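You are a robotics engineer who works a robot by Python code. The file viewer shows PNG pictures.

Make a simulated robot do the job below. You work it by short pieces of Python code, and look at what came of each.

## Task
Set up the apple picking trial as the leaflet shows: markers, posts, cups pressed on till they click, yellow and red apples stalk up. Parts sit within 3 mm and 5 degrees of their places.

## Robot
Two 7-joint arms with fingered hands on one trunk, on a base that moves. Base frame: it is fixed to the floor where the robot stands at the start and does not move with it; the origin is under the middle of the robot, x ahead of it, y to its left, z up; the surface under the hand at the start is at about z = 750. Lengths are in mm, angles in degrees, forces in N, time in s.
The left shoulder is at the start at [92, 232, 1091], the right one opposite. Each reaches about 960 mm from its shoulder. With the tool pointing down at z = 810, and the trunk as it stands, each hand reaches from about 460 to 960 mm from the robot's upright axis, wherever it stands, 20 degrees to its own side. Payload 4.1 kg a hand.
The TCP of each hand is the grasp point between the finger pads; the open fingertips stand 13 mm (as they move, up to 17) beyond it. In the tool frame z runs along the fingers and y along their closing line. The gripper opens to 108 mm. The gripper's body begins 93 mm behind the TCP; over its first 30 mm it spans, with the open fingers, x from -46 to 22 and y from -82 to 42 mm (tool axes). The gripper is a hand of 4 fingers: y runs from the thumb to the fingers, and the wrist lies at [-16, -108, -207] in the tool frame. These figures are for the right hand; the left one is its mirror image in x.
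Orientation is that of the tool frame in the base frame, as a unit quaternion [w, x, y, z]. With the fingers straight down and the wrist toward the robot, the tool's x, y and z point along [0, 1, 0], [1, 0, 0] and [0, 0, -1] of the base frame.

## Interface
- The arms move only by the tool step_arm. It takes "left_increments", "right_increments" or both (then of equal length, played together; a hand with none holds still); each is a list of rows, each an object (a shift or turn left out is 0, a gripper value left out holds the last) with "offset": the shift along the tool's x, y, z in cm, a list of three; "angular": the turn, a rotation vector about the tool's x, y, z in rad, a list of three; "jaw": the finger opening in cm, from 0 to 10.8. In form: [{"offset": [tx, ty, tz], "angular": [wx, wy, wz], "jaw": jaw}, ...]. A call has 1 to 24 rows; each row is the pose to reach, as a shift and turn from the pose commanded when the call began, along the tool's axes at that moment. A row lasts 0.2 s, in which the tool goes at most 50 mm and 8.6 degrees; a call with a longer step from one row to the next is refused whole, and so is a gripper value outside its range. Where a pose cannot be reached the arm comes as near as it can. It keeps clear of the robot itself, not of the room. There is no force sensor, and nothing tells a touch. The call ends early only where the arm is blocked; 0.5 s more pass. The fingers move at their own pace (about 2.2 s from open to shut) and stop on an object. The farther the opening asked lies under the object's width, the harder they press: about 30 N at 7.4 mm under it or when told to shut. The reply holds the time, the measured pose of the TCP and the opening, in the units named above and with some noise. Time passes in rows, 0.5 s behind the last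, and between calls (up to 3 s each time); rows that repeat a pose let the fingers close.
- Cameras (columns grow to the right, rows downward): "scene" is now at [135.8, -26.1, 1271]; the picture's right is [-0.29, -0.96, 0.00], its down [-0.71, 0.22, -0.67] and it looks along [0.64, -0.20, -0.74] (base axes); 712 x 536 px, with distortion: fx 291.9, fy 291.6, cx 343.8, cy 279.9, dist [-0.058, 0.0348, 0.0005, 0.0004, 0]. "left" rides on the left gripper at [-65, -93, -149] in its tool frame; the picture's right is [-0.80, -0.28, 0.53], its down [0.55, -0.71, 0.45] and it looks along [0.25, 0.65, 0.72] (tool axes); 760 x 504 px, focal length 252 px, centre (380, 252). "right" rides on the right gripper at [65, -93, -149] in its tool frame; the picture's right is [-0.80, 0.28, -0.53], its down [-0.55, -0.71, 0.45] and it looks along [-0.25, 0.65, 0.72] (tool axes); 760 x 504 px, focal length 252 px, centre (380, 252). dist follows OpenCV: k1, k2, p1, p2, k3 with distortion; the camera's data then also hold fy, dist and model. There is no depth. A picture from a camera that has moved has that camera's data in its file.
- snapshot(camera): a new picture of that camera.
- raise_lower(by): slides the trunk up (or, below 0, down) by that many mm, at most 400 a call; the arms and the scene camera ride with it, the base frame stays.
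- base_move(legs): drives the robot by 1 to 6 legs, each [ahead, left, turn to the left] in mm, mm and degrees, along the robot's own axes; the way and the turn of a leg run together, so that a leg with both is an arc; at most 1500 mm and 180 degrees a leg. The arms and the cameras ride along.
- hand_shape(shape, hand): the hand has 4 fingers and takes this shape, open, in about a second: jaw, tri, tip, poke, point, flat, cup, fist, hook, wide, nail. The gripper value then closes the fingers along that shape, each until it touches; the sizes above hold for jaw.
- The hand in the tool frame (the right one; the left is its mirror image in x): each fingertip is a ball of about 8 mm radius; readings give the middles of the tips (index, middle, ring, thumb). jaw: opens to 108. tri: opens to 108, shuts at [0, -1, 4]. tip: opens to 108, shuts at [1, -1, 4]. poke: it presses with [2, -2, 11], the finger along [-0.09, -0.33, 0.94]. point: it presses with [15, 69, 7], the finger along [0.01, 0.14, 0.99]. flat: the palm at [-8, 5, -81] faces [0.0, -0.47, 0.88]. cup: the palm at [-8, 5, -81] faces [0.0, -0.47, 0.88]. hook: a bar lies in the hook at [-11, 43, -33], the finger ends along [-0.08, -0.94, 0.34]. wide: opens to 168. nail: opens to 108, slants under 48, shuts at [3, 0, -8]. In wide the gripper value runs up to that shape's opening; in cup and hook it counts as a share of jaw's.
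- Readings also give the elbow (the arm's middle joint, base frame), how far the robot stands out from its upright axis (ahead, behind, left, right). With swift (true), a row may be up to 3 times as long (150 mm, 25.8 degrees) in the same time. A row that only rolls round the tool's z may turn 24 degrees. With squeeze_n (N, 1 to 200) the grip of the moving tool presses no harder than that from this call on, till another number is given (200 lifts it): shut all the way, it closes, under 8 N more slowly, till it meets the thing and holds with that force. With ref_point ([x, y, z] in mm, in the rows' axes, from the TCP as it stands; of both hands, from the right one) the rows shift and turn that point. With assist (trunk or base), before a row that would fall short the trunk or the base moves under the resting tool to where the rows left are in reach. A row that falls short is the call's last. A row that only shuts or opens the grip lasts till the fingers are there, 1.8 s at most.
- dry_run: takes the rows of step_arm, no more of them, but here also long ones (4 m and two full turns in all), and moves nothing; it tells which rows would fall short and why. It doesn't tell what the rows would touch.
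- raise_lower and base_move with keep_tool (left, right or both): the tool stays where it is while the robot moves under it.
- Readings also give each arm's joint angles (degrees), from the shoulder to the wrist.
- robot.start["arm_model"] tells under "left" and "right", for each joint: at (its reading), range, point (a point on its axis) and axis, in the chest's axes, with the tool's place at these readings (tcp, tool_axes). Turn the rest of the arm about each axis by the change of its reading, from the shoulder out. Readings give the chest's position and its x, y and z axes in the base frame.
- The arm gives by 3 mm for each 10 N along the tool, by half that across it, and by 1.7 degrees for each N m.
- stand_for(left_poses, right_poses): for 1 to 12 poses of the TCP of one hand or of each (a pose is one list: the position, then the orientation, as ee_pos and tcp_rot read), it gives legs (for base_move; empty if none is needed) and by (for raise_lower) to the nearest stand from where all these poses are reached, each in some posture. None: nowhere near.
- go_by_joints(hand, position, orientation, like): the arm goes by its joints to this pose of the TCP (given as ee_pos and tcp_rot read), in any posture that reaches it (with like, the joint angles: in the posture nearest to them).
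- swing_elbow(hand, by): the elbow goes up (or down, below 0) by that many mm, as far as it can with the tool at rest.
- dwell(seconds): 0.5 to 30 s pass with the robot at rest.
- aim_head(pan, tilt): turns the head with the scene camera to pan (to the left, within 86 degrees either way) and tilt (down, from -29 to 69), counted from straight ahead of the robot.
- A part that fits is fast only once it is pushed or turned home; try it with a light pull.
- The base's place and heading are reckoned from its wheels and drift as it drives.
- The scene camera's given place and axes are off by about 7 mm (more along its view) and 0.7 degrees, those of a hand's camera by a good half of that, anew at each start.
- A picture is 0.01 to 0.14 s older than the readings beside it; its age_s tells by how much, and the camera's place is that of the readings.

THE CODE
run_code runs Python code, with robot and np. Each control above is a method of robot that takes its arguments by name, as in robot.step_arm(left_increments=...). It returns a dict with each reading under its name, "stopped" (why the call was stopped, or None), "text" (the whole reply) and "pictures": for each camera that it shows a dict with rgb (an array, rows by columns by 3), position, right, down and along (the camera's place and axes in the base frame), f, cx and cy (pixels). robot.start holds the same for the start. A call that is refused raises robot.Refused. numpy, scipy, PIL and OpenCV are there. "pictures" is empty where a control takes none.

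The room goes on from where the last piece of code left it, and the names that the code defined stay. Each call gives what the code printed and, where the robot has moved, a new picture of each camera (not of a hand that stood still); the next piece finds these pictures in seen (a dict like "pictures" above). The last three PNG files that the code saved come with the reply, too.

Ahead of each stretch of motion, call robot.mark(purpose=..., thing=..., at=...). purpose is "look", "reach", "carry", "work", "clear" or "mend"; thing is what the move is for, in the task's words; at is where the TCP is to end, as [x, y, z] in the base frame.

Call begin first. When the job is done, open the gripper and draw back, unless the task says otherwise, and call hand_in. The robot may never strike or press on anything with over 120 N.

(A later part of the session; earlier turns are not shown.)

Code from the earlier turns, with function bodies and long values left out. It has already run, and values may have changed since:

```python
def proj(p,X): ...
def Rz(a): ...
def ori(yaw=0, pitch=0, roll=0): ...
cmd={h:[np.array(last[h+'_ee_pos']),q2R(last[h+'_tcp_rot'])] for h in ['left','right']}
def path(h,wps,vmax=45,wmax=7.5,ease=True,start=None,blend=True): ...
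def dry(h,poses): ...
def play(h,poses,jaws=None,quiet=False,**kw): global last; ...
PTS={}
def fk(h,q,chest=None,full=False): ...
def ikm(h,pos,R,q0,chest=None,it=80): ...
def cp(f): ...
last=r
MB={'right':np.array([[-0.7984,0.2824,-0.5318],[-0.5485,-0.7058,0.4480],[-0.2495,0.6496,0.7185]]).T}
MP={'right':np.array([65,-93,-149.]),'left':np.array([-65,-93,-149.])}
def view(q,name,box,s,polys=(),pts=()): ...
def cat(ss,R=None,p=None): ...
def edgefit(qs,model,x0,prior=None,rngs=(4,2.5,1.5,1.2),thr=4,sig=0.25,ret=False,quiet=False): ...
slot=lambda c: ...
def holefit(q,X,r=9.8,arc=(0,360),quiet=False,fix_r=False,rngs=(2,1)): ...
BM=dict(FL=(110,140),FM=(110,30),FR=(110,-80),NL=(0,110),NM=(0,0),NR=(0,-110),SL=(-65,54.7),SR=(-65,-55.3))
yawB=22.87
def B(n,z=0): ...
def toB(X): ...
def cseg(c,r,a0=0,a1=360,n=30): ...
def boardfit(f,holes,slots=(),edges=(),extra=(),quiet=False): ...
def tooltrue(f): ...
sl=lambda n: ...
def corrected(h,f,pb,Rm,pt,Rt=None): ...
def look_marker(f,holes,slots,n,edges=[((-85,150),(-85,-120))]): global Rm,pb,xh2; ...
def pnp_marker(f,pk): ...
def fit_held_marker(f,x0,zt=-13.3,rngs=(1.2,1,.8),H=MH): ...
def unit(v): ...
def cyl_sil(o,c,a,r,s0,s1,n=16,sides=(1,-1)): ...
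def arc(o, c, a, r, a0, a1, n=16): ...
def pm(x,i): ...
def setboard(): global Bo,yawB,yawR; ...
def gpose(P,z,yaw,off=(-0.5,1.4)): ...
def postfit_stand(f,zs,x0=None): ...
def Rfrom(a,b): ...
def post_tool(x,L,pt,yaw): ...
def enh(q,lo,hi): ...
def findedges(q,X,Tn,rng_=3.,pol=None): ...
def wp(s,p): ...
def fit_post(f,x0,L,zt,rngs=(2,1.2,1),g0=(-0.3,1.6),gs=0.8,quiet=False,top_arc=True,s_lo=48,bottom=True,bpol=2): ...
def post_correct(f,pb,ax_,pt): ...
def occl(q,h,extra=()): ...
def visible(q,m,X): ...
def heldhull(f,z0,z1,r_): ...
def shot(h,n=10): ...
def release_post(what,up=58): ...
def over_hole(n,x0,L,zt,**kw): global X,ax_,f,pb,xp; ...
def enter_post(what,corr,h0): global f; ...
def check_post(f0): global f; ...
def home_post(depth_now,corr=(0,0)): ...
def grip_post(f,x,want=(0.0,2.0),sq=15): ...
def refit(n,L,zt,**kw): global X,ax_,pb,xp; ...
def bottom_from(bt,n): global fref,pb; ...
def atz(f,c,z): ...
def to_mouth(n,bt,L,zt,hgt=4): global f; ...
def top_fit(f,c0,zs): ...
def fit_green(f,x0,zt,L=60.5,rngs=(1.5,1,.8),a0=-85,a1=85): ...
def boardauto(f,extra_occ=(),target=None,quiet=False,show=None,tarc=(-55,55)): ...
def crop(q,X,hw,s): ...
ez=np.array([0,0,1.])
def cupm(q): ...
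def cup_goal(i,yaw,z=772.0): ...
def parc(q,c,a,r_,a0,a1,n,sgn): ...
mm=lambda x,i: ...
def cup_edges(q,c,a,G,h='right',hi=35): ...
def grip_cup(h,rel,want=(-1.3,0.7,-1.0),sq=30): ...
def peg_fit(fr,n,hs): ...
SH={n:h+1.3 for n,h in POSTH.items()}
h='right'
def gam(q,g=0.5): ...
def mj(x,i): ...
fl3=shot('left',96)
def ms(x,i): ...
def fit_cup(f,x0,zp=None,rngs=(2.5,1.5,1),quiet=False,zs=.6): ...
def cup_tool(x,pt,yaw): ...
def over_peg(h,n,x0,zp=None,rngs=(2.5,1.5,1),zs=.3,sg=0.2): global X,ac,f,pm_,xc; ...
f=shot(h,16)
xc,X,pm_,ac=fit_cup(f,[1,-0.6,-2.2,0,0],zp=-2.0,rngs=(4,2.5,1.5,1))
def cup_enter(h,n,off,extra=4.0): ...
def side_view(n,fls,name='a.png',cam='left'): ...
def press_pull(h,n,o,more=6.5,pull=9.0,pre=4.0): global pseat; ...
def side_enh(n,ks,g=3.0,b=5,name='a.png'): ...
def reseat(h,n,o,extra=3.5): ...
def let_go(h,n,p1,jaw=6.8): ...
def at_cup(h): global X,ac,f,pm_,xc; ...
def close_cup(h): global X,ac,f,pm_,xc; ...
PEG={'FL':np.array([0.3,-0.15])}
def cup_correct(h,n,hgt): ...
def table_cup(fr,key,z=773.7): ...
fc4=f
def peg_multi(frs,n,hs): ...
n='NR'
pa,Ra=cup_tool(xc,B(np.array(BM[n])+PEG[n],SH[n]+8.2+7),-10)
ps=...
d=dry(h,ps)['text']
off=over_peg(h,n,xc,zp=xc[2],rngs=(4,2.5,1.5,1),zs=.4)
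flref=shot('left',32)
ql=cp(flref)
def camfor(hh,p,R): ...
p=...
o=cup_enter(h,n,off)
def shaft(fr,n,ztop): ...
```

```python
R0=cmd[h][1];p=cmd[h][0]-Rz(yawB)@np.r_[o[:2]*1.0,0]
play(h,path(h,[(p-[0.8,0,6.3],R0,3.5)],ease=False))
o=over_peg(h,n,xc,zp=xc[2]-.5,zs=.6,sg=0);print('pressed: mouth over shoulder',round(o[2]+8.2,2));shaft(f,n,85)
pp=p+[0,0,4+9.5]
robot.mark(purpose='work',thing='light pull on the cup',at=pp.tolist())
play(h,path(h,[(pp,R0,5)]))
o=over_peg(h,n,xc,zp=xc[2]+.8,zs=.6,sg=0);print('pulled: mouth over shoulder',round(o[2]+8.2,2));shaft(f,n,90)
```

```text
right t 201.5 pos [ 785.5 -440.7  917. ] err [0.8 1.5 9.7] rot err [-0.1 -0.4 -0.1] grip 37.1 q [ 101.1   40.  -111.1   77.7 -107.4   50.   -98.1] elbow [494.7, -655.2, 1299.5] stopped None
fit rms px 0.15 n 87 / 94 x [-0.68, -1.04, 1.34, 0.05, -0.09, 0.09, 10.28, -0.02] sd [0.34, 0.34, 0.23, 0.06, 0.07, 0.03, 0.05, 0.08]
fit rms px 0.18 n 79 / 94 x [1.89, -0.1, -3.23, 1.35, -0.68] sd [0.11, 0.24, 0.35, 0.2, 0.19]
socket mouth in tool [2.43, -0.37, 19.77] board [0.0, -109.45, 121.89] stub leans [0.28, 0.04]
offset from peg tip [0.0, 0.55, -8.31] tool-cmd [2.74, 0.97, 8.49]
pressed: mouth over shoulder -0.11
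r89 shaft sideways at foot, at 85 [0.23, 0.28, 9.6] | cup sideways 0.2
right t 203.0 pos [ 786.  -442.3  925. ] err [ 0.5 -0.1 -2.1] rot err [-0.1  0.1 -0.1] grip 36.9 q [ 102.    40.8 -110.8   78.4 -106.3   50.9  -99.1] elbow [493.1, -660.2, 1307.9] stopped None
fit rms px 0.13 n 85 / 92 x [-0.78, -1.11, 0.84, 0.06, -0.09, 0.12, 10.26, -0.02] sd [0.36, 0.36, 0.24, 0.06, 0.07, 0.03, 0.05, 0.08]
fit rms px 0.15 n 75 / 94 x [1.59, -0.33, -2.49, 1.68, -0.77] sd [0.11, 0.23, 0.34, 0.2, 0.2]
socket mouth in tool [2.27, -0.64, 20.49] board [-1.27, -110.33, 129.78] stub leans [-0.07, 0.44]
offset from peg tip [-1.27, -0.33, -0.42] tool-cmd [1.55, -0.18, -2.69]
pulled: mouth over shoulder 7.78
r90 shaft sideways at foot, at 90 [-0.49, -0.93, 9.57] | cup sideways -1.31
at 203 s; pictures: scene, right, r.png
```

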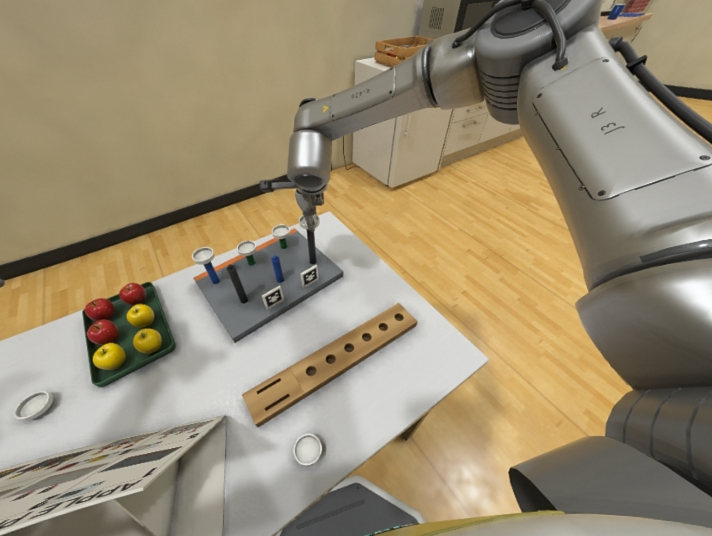

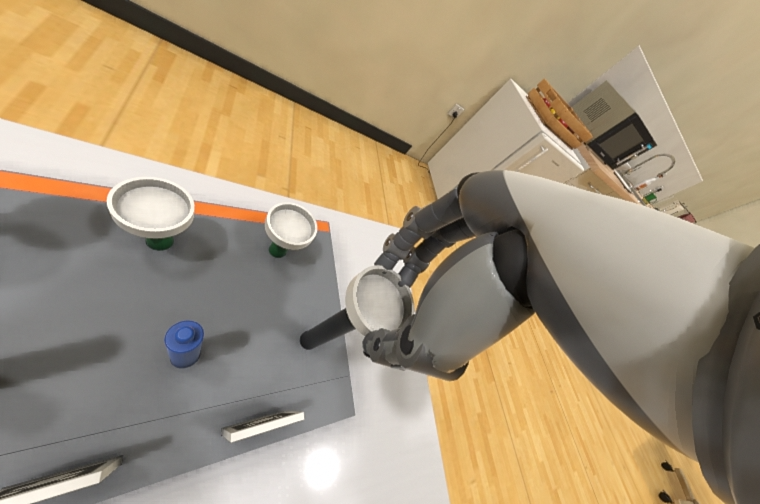

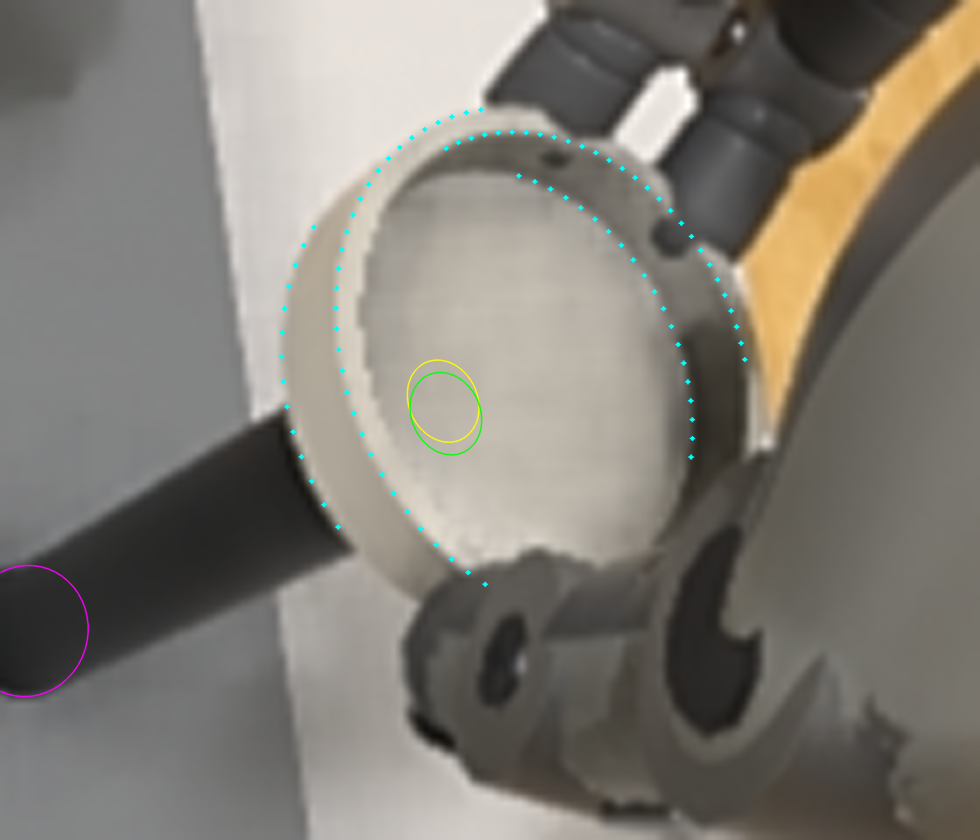

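```python
o[:2]*=0.3
o=reseat(h,n,o,extra=4.5);shaft(f,n,85)
p1=cmd[h][0]+[0.6,0,3.0];R0=cmd[h][1]
PTS['c5']=table_cup(fc4,'c5');print(PTS['c5'])
for yw in (-30,-40,-50,-60):
    g,Rg=cup_goal(5,yw,772.0)
    ps=path(h,[(p1+[0,0,22],None,20),(p1+[-20,3,36],None,35),(p1+[-110,20,36],ori(-14),45),(g+[40,-14,85],Rg,45),(g+[0,0,40],Rg,35),(g,Rg,15)],start=(p1,R0))
    d=dry(h,ps)['text'];print(yw,len(ps),d[:260])
```

```text
right t 204.1 pos [ 786.5 -440.6  917.6] err [1.1 1.4 2.8] rot err [-0.  -0.1 -0.2] grip 37.0 q [ 101.2   40.2 -110.8   77.7 -107.    50.4  -98.6] elbow [495.1, -654.8, 1299.0] stopped None
fit rms px 0.14 n 90 / 95 x [-1.68, -1.55, 0.88, 0.0, -0.06, 0.06, 10.26, 0.02] sd [0.34, 0.34, 0.24, 0.06, 0.07, 0.03, 0.05, 0.08]
fit rms px 0.17 n 76 / 94 x [1.42, -0.08, -2.46, 1.14, -0.57] sd [0.11, 0.24, 0.35, 0.2, 0.19]
socket mouth in tool [1.87, -0.31, 20.54] board [0.16, -109.78, 122.19] stub leans [-0.09, -0.12]
offset from peg tip [0.16, 0.22, -8.01] tool-cmd [2.45, 1.15, 2.03]
seated: mouth over shoulder 0.19
r91 shaft sideways at foot, at 85 [-0.35, 0.13, 9.59] | cup sideways 0.23
fit rms px 0.51 n 53 / 64 x [318.24, -320.89] sd [0.02, 0.02]
c5 [-0.  0.]
[ 318.2 -320.9  773.7]
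-30 17 right hand would fall short: row 14, 15, 16, 17 (row 14: the arm would meet the robot's body; short by 29.0 mm and 0.0 degrees; the last pose is in reach with the trunk moved by 50.0 mm; with assist the robot looks for a place from which the rows are in reach)
-40 17 right hand would fall short: row 14, 15, 16, 17 (row 14: the arm would meet the robot's body; short by 15.0 mm and 0.0 degrees; the last pose is in reach with the trunk moved by 50.0 mm; with assist the robot looks for a place from which the rows are in reach)
-50 17 every row is in reach
right fingertips at the last pose, as now bent (base frame): [[345.0, -334.0, 767.0], [329.0, -346.0, 767.0], [296.0, -333.0, 842.0], [298.0, -297.0, 768.0]]
-60 17 every row is in reach
right fingertips at the last pose, as now bent (base frame): [[342.0, -338.0, 767.0], [324.0, -347.0, 767.0], [294.0, -329.0, 842.0], [303.0, -294.0, 768.0]]
at 204 s; pictures: scene, right, r.png, a.png
```

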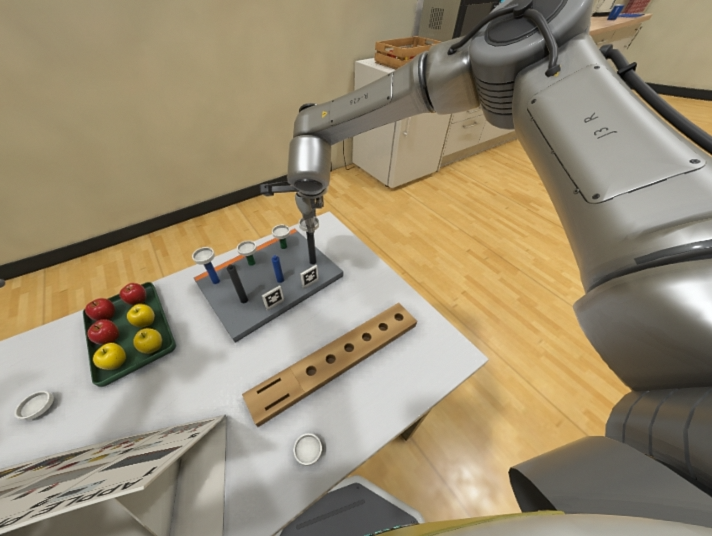

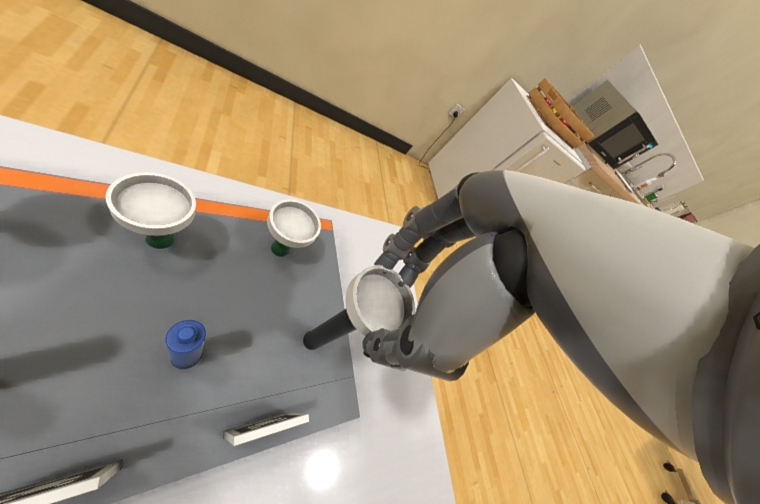

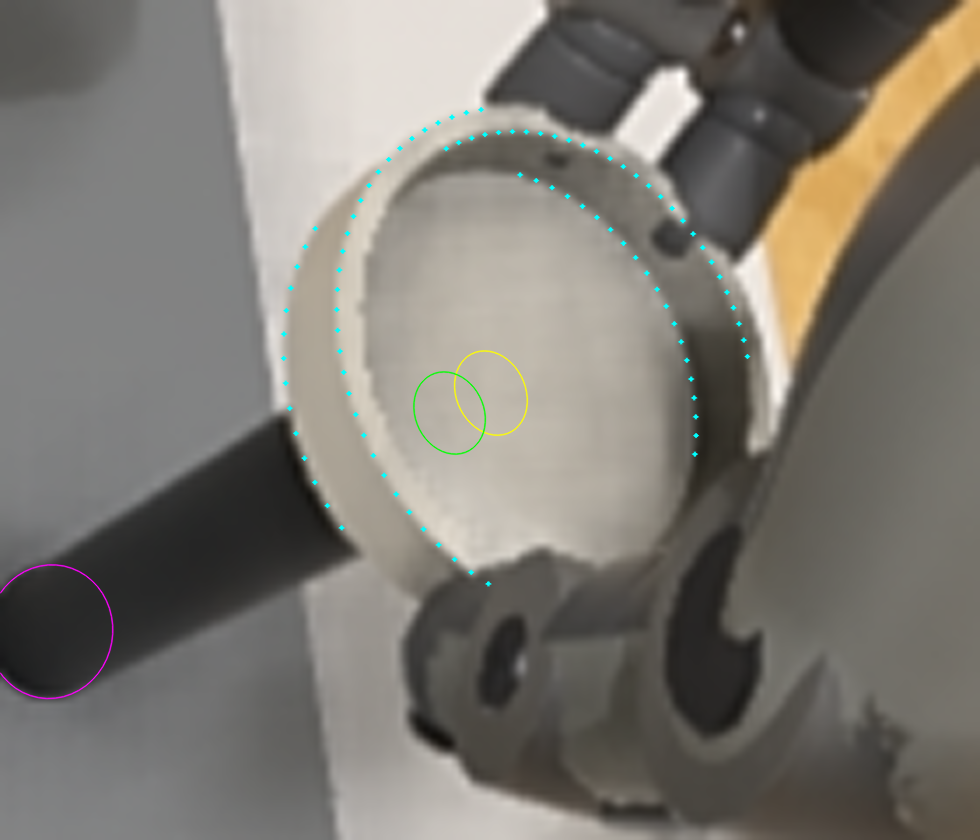

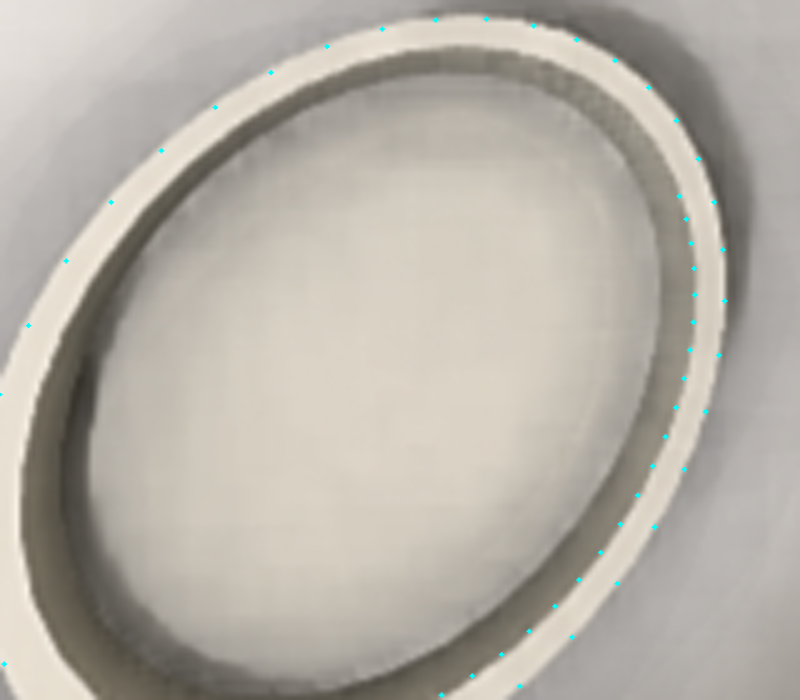

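```python
fs=shot('scene',12);qs=cp(fs)
pos,R,pts,axs=fk('right',last['right_joint angles'],full=True);print(pos,pts.round(0).tolist())
LF=np.array([[430,-175,755],[461,260,755],[312,272,1011],[280,-163,1011],[430,-175,755.]])
view(qs,'a.png',(0,0,712,536),2,[pts,(LF[[3,0]],(0,255,0))],pts=list(pts)+[cp(f)['position']])
for yw in (-30,-50,-60):
  for key in ('c4','c5'):
    g,Rg=cup_goal(int(key[1]),yw,772.0)
    q_,ep,mg,j=ikm('right',g,Rg,[87.9,12.3,-115.4,129.3,-126.9,98.,-5.8]);print(key,yw,q_.round(0).tolist(),round(ep,1),round(mg),j,fk('right',q_,full=True)[2][3:].round(0).tolist())
print(fk('right',[87.9,12.3,-115.4,129.3,-126.9,98.,-5.8],full=True)[2].round(0).tolist())
```

```text
[ 789.2 -441.4  919.1] [[115.0, -487.0, 1183.0], [136.0, -553.0, 1208.0], [240.0, -590.0, 1241.0], [496.0, -651.0, 1302.0], [585.0, -597.0, 1267.0], [673.0, -432.0, 1127.0], [706.0, -439.0, 1083.0]]
c4 -30 [97.0, 5.0, -121.0, 128.0, -122.0, 88.0, 2.0] 0.0 16 4 [[505.0, -445.0, 1201.0], [454.0, -389.0, 1121.0], [268.0, -366.0, 981.0], [297.0, -383.0, 937.0]]
c5 -30 [99.0, -9.0, -113.0, 119.0, -111.0, 91.0, 4.0] 0.0 14 2 [[464.0, -354.0, 1184.0], [407.0, -295.0, 1111.0], [213.0, -276.0, 981.0], [242.0, -293.0, 937.0]]
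c4 -50 [96.0, 7.0, -119.0, 122.0, -110.0, 86.0, 10.0] 0.0 22 4 [[508.0, -454.0, 1200.0], [469.0, -389.0, 1120.0], [289.0, -333.0, 981.0], [311.0, -358.0, 937.0]]
c5 -50 [98.0, -8.0, -113.0, 112.0, -100.0, 88.0, 12.0] 0.0 15 2 [[470.0, -363.0, 1183.0], [423.0, -295.0, 1110.0], [235.0, -243.0, 981.0], [256.0, -268.0, 937.0]]
c4 -60 [95.0, 8.0, -118.0, 118.0, -104.0, 85.0, 13.0] 0.0 26 4 [[510.0, -463.0, 1198.0], [478.0, -394.0, 1119.0], [304.0, -320.0, 981.0], [321.0, -348.0, 937.0]]
c5 -60 [97.0, -7.0, -112.0, 109.0, -95.0, 87.0, 16.0] 0.0 16 2 [[474.0, -371.0, 1180.0], [433.0, -299.0, 1108.0], [249.0, -230.0, 981.0], [266.0, -258.0, 937.0]]
[[115.0, -487.0, 1183.0], [137.0, -555.0, 1203.0], [251.0, -546.0, 1196.0], [515.0, -503.0, 1159.0], [463.0, -432.0, 1093.0], [268.0, -369.0, 980.0], [297.0, -385.0, 936.0]]
at 204 s; pictures: a.png
```

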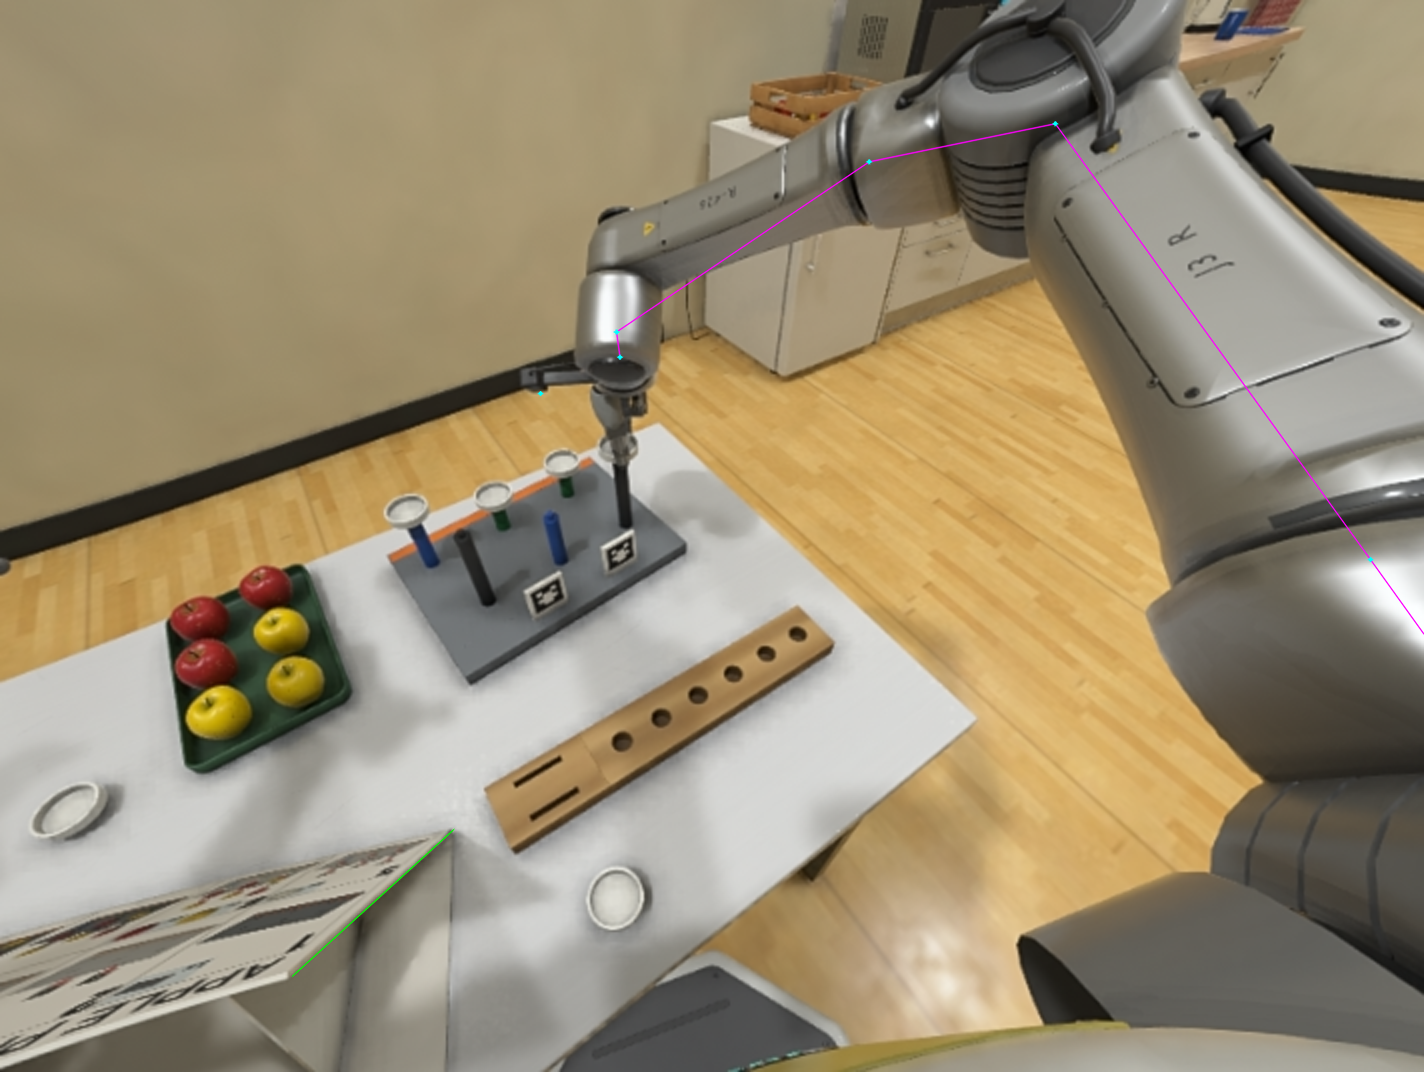

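```python
for yw in (-20,-10,0,10,25):
    g,Rg=cup_goal(5,yw,772.0)
    ps=path(h,[(p1+[0,0,22],None,20),(p1+[-20,3,36],None,35),(p1+[-110,20,36],ori(-10),45),(g+[40,-14,85],Rg,45),(g+[0,0,40],Rg,35),(g,Rg,15)],start=(p1,R0))
    d=dry(h,ps)['text'];print(yw,len(ps),d[:330])
    for dz in (60,120,200):
        ch=(np.array(last['chest position'])+[0,0,dz],np.array(last['chest axes']).T)
        q_,ep,mg,j=ikm('right',g,Rg,[87.9,12.3,-115.4,129.3,-126.9,98.,-5.8],ch);_,_,pts,axs=fk('right',q_,ch,True)
        print('   ',dz,q_.round(0).tolist(),round(ep,1),round(mg),j,pts[[3,5]].round(0).tolist(),axs[5].round(2).tolist())
_,_,pts,axs=fk('right',last['right_joint angles'],full=True)
view(qs,'a.png',(240,70,420,230),6,[np.array([pts[5]-axs[5]*120,pts[5]+axs[5]*120])],pts=[pts[5]+axs[5]*k for k in range(-120,121,20)]);print(axs[5])
```

```text
-20 17 right hand would fall short: row 13, 14, 15, 16, 17 (row 13: the arm would meet the robot's body; short by 6.0 mm and 0.0 degrees; the last pose is in reach with the trunk moved by 50.0 mm; with assist the robot looks for a place from which the rows are in reach)
right fingertips at the last pose, as now bent (base frame): [[348
    60 [87.0, -9.0, -119.0, 116.0, -126.0, 95.0, -5.0] 0.0 14 2 [[466.0, -379.0, 1173.0], [207.0, -295.0, 981.0]] [-0.41, -0.91, -0.05]
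    120 [76.0, -8.0, -122.0, 109.0, -135.0, 96.0, -11.0] 0.0 15 2 [[458.0, -407.0, 1170.0], [207.0, -295.0, 981.0]] [-0.48, -0.87, -0.11]
    200 [64.0, -6.0, -126.0, 97.0, -145.0, 94.0, -18.0] 0.0 17 2 [[432.0, -438.0, 1183.0], [207.0, -295.0, 981.0]] [-0.56, -0.81, -0.18]
-10 17 right hand would fall short: row 13, 14, 15, 16, 17 (row 13: the arm would meet the robot's body; short by 9.0 mm and 0.0 degrees; the last pose is in reach with the trunk moved by 50.0 mm; with assist the robot looks for a place from which the rows are in reach)
right fingertips at the last pose, as now bent (base frame): [[347
    60 [87.0, -8.0, -120.0, 119.0, -133.0, 96.0, -11.0] 0.0 15 2 [[468.0, -383.0, 1173.0], [204.0, -315.0, 981.0]] [-0.32, -0.94, -0.11]
    120 [76.0, -7.0, -124.0, 112.0, -141.0, 96.0, -16.0] 0.0 16 2 [[461.0, -411.0, 1173.0], [204.0, -315.0, 981.0]] [-0.39, -0.91, -0.17]
    200 [65.0, -6.0, -128.0, 100.0, -150.0, 92.0, -22.0] 0.0 14 5 [[436.0, -438.0, 1189.0], [204.0, -315.0, 981.0]] [-0.46, -0.86, -0.23]
0 17 right hand would fall short: row 13, 14, 15, 16, 17 (row 13: the arm would meet the robot's body; short by 6.0 mm and 0.0 degrees; the last pose is in reach with the trunk moved by 50.0 mm; with assist the robot looks for a place from which the rows are in reach)
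right fingertips at the last pose, as now bent (base frame): [[346
    60 [87.0, -7.0, -121.0, 123.0, -139.0, 95.0, -17.0] 0.0 16 2 [[472.0, -389.0, 1174.0], [205.0, -335.0, 981.0]] [-0.23, -0.96, -0.18]
    120 [77.0, -6.0, -125.0, 115.0, -147.0, 94.0, -22.0] 0.0 17 2 [[464.0, -415.0, 1177.0], [205.0, -335.0, 981.0]] [-0.3, -0.93, -0.23]
    200 [67.0, -6.0, -131.0, 103.0, -154.0, 90.0, -27.0] 0.0 10 5 [[441.0, -436.0, 1197.0], [205.0, -335.0, 981.0]] [-0.36, -0.89, -0.27]
10 17 right hand would fall short: row 14, 15, 16, 17 (row 14: the arm would meet the robot's body; short by 26.0 mm and 0.0 degrees; the last pose is in reach with the trunk moved by 50.0 mm; with assist the robot looks for a place from which the rows are in reach)
right fingertips at the last pose, as now bent (base frame): [[343.0,
    60 [87.0, -6.0, -123.0, 126.0, -146.0, 94.0, -24.0] 0.0 17 2 [[477.0, -398.0, 1177.0], [209.0, -354.0, 981.0]] [-0.16, -0.96, -0.24]
    120 [78.0, -6.0, -127.0, 118.0, -153.0, 92.0, -27.0] 0.0 11 5 [[468.0, -417.0, 1184.0], [209.0, -354.0, 981.0]] [-0.21, -0.94, -0.28]
    200 [69.0, -6.0, -133.0, 106.0, -159.0, 87.0, -30.0] 0.0 5 5 [[446.0, -433.0, 1206.0], [209.0, -354.0, 981.0]] [-0.25, -0.92, -0.3]
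25 17 every row is in reach
right fingertips at the last pose, as now bent (base frame): [[338.0, -298.0, 767.0], [346.0, -317.0, 767.0], [325.0, -345.0, 842.0], [291.0, -333.0, 768.0]]
    60 [87.0, -3.0, -125.0, 130.0, -156.0, 90.0, -34.0] 0.0 8 5 [[486.0, -415.0, 1185.0], [221.0, -381.0, 981.0]] [-0.06, -0.94, -0.34]
    120 [81.0, -5.0, -131.0, 122.0, -162.0, 87.0, -35.0] 0.0 2 5 [[475.0, -421.0, 1198.0], [221.0, -381.0, 981.0]] [-0.07, -0.94, -0.35]
    200 [72.0, -7.0, -137.0, 109.0, -167.0, 82.0, -36.0] 0.0 -3 5 [[452.0, -428.0, 1221.0], [221.0, -381.0, 981.0]] [-0.08, -0.93, -0.35]
[-0.7  0.3 -0.6]
at 204 s; pictures: scene, a.png
```

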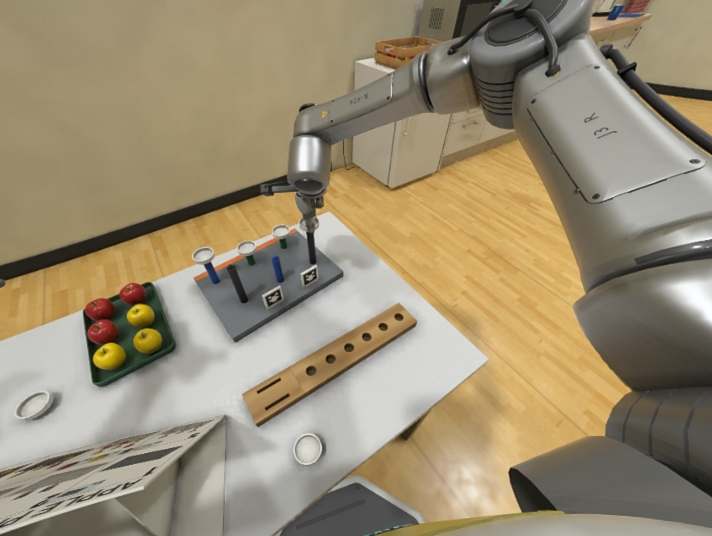

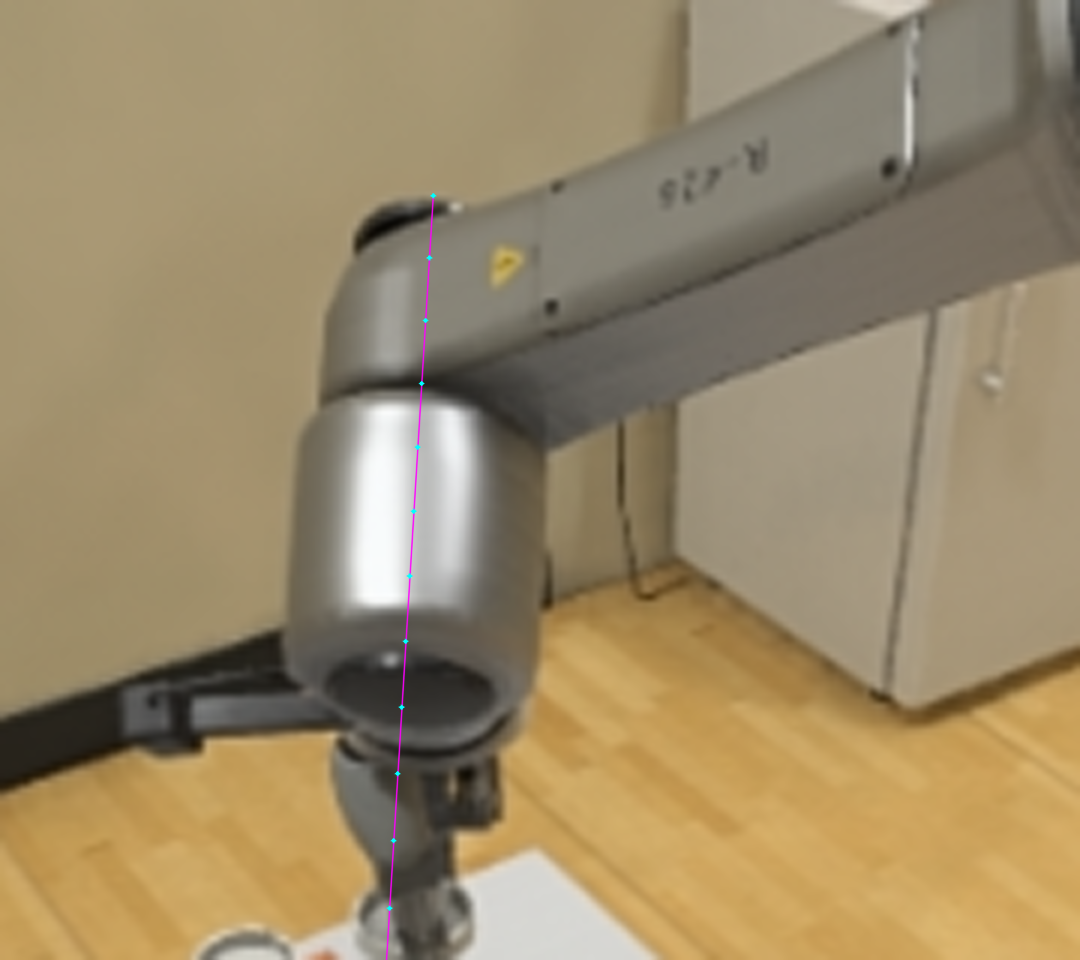

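```python
for yw in (18,22,26,30,35,42):
  for dx in (0,-6):
    g,Rg=cup_goal(5,yw,772.0);g=g+[dx,0,0]
    ps=path(h,[(p1+[0,0,22],None,20),(p1+[-20,3,36],None,35),(p1+[-110,20,36],ori(-6),45),(g+[70,-14,85],Rg,45),(g+[5,0,40],Rg,35),(g,Rg,15)],start=(p1,R0))
    pa,Ra=cup_tool(np.array([0,0,-2.,0,0]),B('NM',97),10)
    ps2=[(g+[0,0,28],Rg),(g+[60,0,80],Rg),(pa+[-90,0,30],Ra),(pa,Ra)]
    d=dry(h,ps+ps2)['text'];print(yw,dx,len(ps),d[:150].split('\n')[0])
```

```text
18 0 17 right hand would fall short: row 14, 15, 16, 17, 18 (row 14: the arm would meet the robot's body; short by 7.0 mm and 0.0 degrees; another posture of 
18 -6 17 right hand would fall short: row 14, 15, 16, 17, 18 (row 14: the arm would meet the robot's body; short by 15.0 mm and 0.0 degrees; another posture of
22 0 17 right hand would fall short: row 18 (row 18: the arm would meet the robot's body; short by 27.0 mm and 0.0 degrees; another posture of the arm reaches
22 -6 17 right hand would fall short: row 14, 15, 16, 17, 18 (row 14: the arm would meet the robot's body; short by 10.0 mm and 0.0 degrees; another posture of
26 0 17 every row is in reach
26 -6 17 right hand would fall short: row 16, 17, 18 (row 16: the arm would meet the robot's body; short by 14.0 mm and 0.0 degrees; another posture of the arm
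30 0 17 every row is in reach
30 -6 17 every row is in reach
35 0 17 every row is in reach
35 -6 17 every row is in reach
42 0 17 every row is in reach
42 -6 17 every row is in reach
at 204 s; pictures: scene
```

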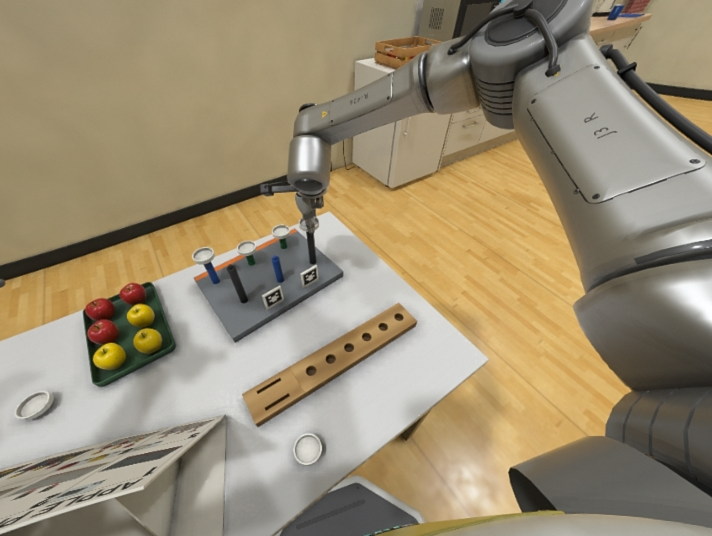

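```python
yw=35;g,Rg=cup_goal(5,yw,772.3)
ps=path(h,[(p1+[0,0,24],None,20),(p1+[-20,3,38],None,35),(p1+[-110,20,38],ori(-5),45),(g+[70,-14,85],Rg,45),(g+[5,0,40],Rg,35),(g,Rg,15)],start=(p1,R0))
assert dry(h,ps)['text'].startswith('every')
let_go(h,n,p1)
robot.mark(purpose='reach',thing='fifth cup',at=g.tolist())
play(h,ps);at_cup(h)
```

```text
right t 209.7 pos [ 316.4 -320.6  769.9] err [-0.5 -0.4 -2.4] rot err [ 0.2  0.3 -0. ] grip 69.7 q [  83.8   11.9 -112.5  139.7 -158.7   90.6  -58.1] elbow [510.9, -512.5, 1132.2] stopped None
right tool [ 317.9 -319.4  772.5] d [0.9 0.8 0.2] drot [0.05, 0.15, -0.04]
fit rms px 0.1 n 88 / 94 x [-0.8, 1.83, -2.01, -0.41, 0.77] sd [0.12, 0.24, 0.36, 0.2, 0.21]
socket mouth in tool [-0.97, 2.14, 20.98] board [-384.29, 182.87, -22.56] stub leans [0.71, -0.14]
at 210 s; pictures: scene, right, r.png
```

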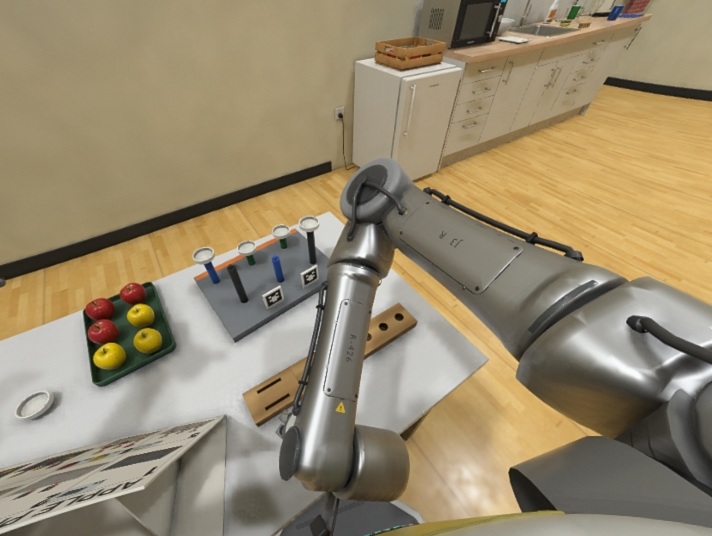

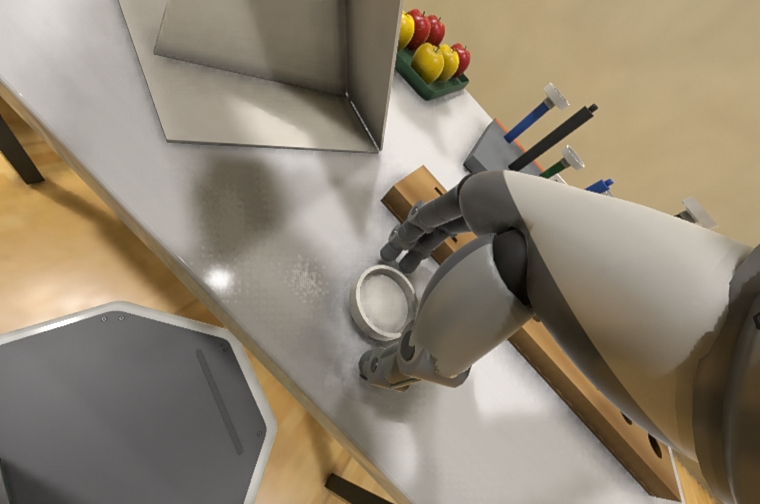

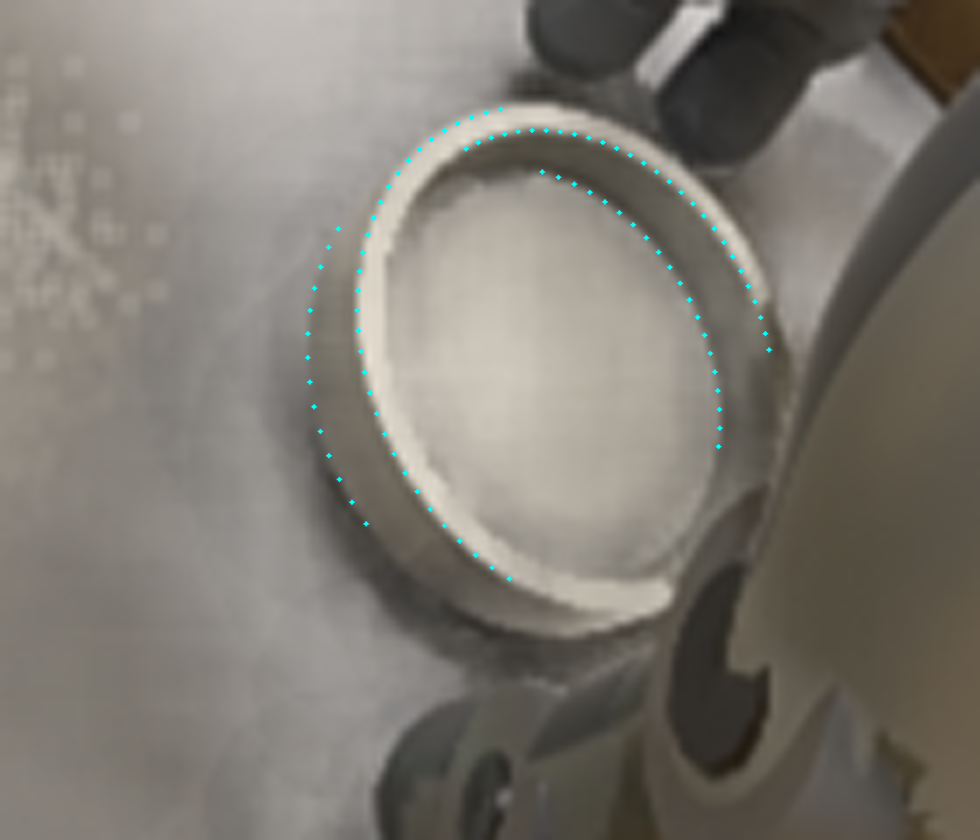

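```python
close_cup(h)
n='NM';xx=xc.copy();xx[3]=1.0;pa,Ra=cup_tool(xx,B(np.array(BM[n])+PEG[n],SH[n]+8.2+7),10)
robot.mark(purpose='carry',thing='fifth cup to the near middle post',at=(pa-[0,0,15]).tolist())
p=cmd[h][0]
ps=path(h,[(p+[2,0,28],None,20),(p+[55,0,75],None,45),(pa+[-130,3,24],Ra,45),(pa+[-15,0,26],Ra,40),(pa+[0,0,16],Ra,25),(pa,Ra,15)])
d=dry(h,ps)['text'];print(len(ps),d[:100]);assert d.startswith('every')
play(h,ps)
off=over_peg(h,n,xc,zp=xc[2],rngs=(4,2.5,1.5,1),zs=.4)
flref=shot('left',32);side_view(n,[flref])
```

```text
right t 211.2 pos [ 316.8 -320.7  770.2] err [-0.4 -0.7 -2.2] rot err [ 0.1  0.3 -0.1] grip 44.1 q [  83.9   12.  -112.5  139.7 -158.7   90.6  -58.1] elbow [510.9, -512.5, 1132.2] stopped None
[[10.1, 29.6, 4.3], [-10.9, 26.9, 3.9], [-26.9, -7.5, -60.9], [-2.7, -30.2, 3.6]]
fit rms px 0.08 n 89 / 94 x [0.36, -0.6, -2.32, -0.5, 0.96] sd [0.1, 0.21, 0.32, 0.21, 0.2]
socket mouth in tool [0.16, -0.22, 20.68] board [-386.55, 183.33, -21.94] stub leans [0.93, -0.18]
15 every row is in reach
right fingertips at the last pose, as now bent (base frame): [[772.0, -324.0, 
right t 214.7 pos [ 746.  -336.6  891.3] err [ 0.1  2.1 -0.6] rot err [0.  0.  0.1] grip 37.6 q [  99.8   33.6 -107.8   79.8 -108.    43.9 -108.3] elbow [505.2, -616.6, 1278.9] stopped None
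right tool [ 746.2 -337.4  890.1] d [ 0.3  1.3 -1.8] drot [0.02, 0.03, 0.18]
fit rms px 0.14 n 115 / 122 x [0.04, -0.17, 0.2, 0.07, -0.05, 0.08, 10.24, 0.06] sd [0.26, 0.22, 0.21, 0.04, 0.05, 0.02, 0.05, 0.08]
fit rms px 0.17 n 86 / 94 x [1.59, -0.49, -2.52, -0.55, -0.17] sd [0.09, 0.19, 0.28, 0.21, 0.18]
socket mouth in tool [1.37, -0.56, 20.48] board [0.35, 1.67, 95.38] stub leans [-1.54, -1.28]
offset from peg tip [0.35, 1.67, 5.18] tool-cmd [0.05, 0.93, -1.66]
at 215 s; pictures: scene, right, r.png, a.png
```

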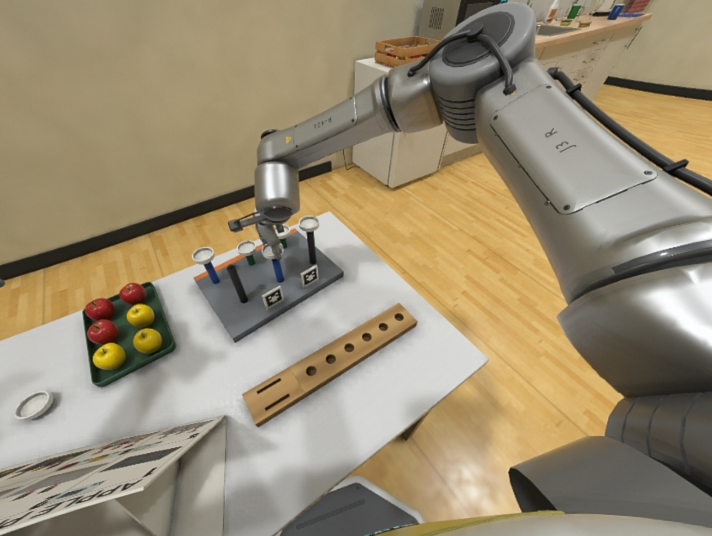

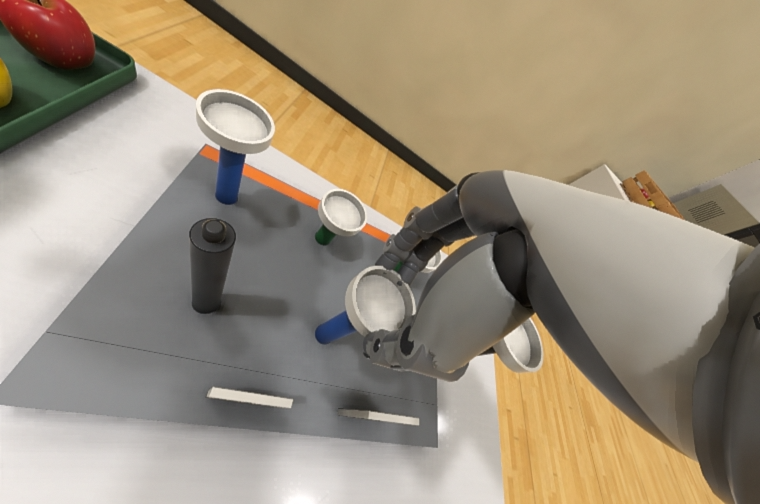

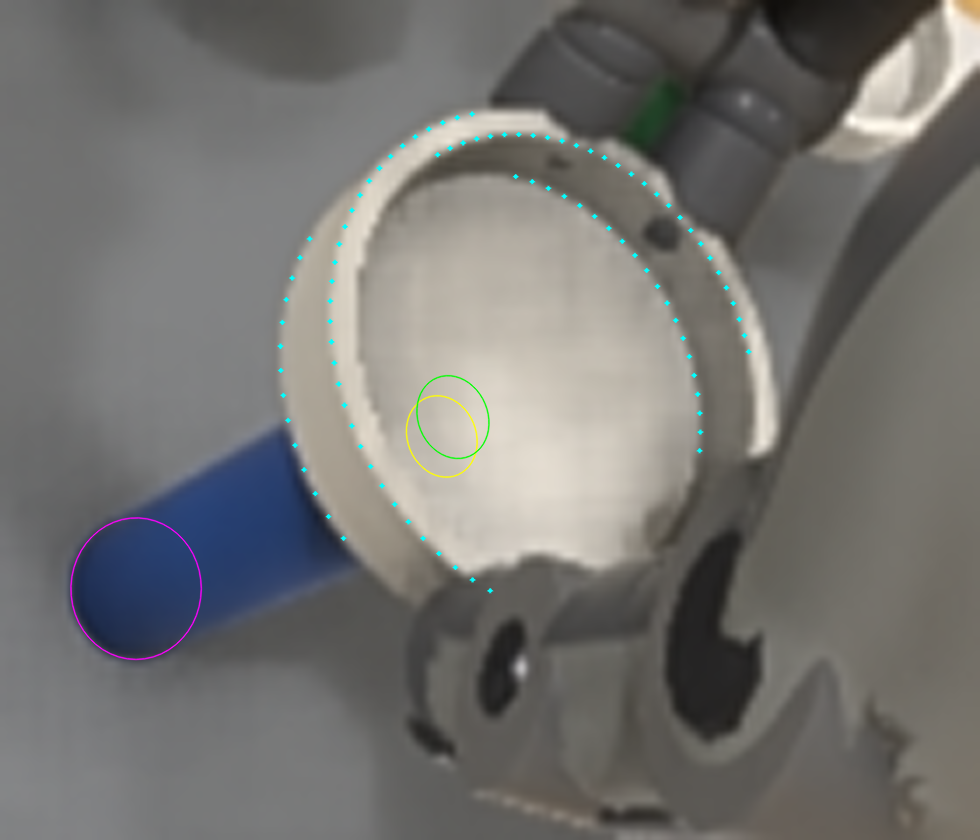

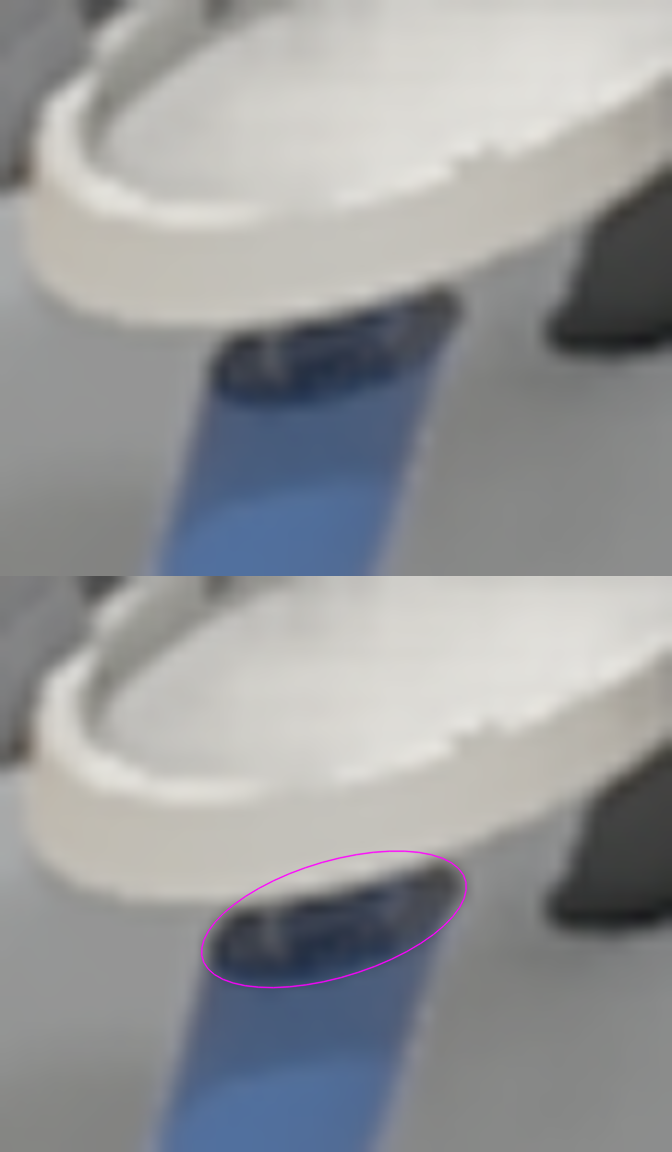

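```python
fNM=f
robot.mark(purpose='work',thing='press the fifth cup onto the near middle post',at=(cmd[h][0]-[0,0,13]).tolist())
o=cup_enter(h,n,off)
if o[2]+8.2<1.2:
    o=press_pull(h,n,o,pull=8.5)
```

```text
right t 216.2 pos [ 745.6 -341.9  877.7] err [-0.4 -1.1  3.5] rot err [-0.2 -0.1  0. ] grip 37.9 q [  98.3   34.1 -108.    80.6 -111.8   41.9 -105. ] elbow [507.5, -620.0, 1271.7] stopped None
fit rms px 0.15 n 97 / 106 x [-0.5, -0.83, 1.69, 0.06, 0.04, -0.01, 10.22, 0.06] sd [0.24, 0.22, 0.21, 0.04, 0.05, 0.02, 0.05, 0.09]
fit rms px 0.16 n 86 / 94 x [1.44, -0.24, -2.88, 0.94, -0.6] sd [0.1, 0.21, 0.31, 0.2, 0.19]
socket mouth in tool [1.82, -0.48, 20.12] board [0.03, -1.29, 82.4] stub leans [-0.09, 1.4]
offset from peg tip [0.03, -1.29, -7.8] tool-cmd [0.53, -0.62, 2.38]
mouth over shoulder 0.4
right t 217.1 pos [ 744.7 -339.2  875.7] err [-0.4  0.8  8. ] rot err [-0.1 -0.1  0.1] grip 37.9 q [  98.1   33.8 -108.    80.4 -112.2   41.8 -104.6] elbow [508.7, -621.3, 1270.7] stopped None
fit rms px 0.16 n 97 / 104 x [-0.46, -0.0, 1.74, -0.02, -0.02, -0.03, 10.23, 0.02] sd [0.24, 0.22, 0.21, 0.04, 0.05, 0.02, 0.06, 0.09]
fit rms px 0.15 n 87 / 94 x [1.54, -0.4, -3.55, -0.34, -0.51] sd [0.1, 0.22, 0.33, 0.21, 0.2]
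socket mouth in tool [1.41, -0.61, 19.45] board [-0.32, 0.02, 82.03] stub leans [0.0, 0.12]
offset from peg tip [-0.32, 0.02, -8.17] tool-cmd [0.54, 0.02, 7.84]
pressed: mouth over shoulder 0.03
right t 218.6 pos [ 744.6 -338.8  886.1] err [-1.   1.2 -0.6] rot err [-0.2  0.1  0.1] grip 37.9 q [  99.1   34.5 -107.6   81.  -110.8   42.5 -105.7] elbow [507.9, -623.2, 1278.6] stopped None
fit rms px 0.16 n 106 / 113 x [0.26, -0.48, 0.43, 0.06, 0.02, 0.02, 10.26, 0.12] sd [0.24, 0.23, 0.2, 0.04, 0.05, 0.02, 0.05, 0.08]
fit rms px 0.15 n 84 / 94 x [1.73, -0.63, -2.97, -0.24, -0.52] sd [0.1, 0.22, 0.32, 0.21, 0.19]
socket mouth in tool [1.63, -0.84, 20.03] board [0.01, -0.23, 91.8] stub leans [-0.32, 0.24]
offset from peg tip [0.01, -0.23, 1.6] tool-cmd [0.8, -0.22, -0.8]
pulled: mouth over shoulder 9.8
at 219 s; pictures: scene, right, r.png, a.png
```

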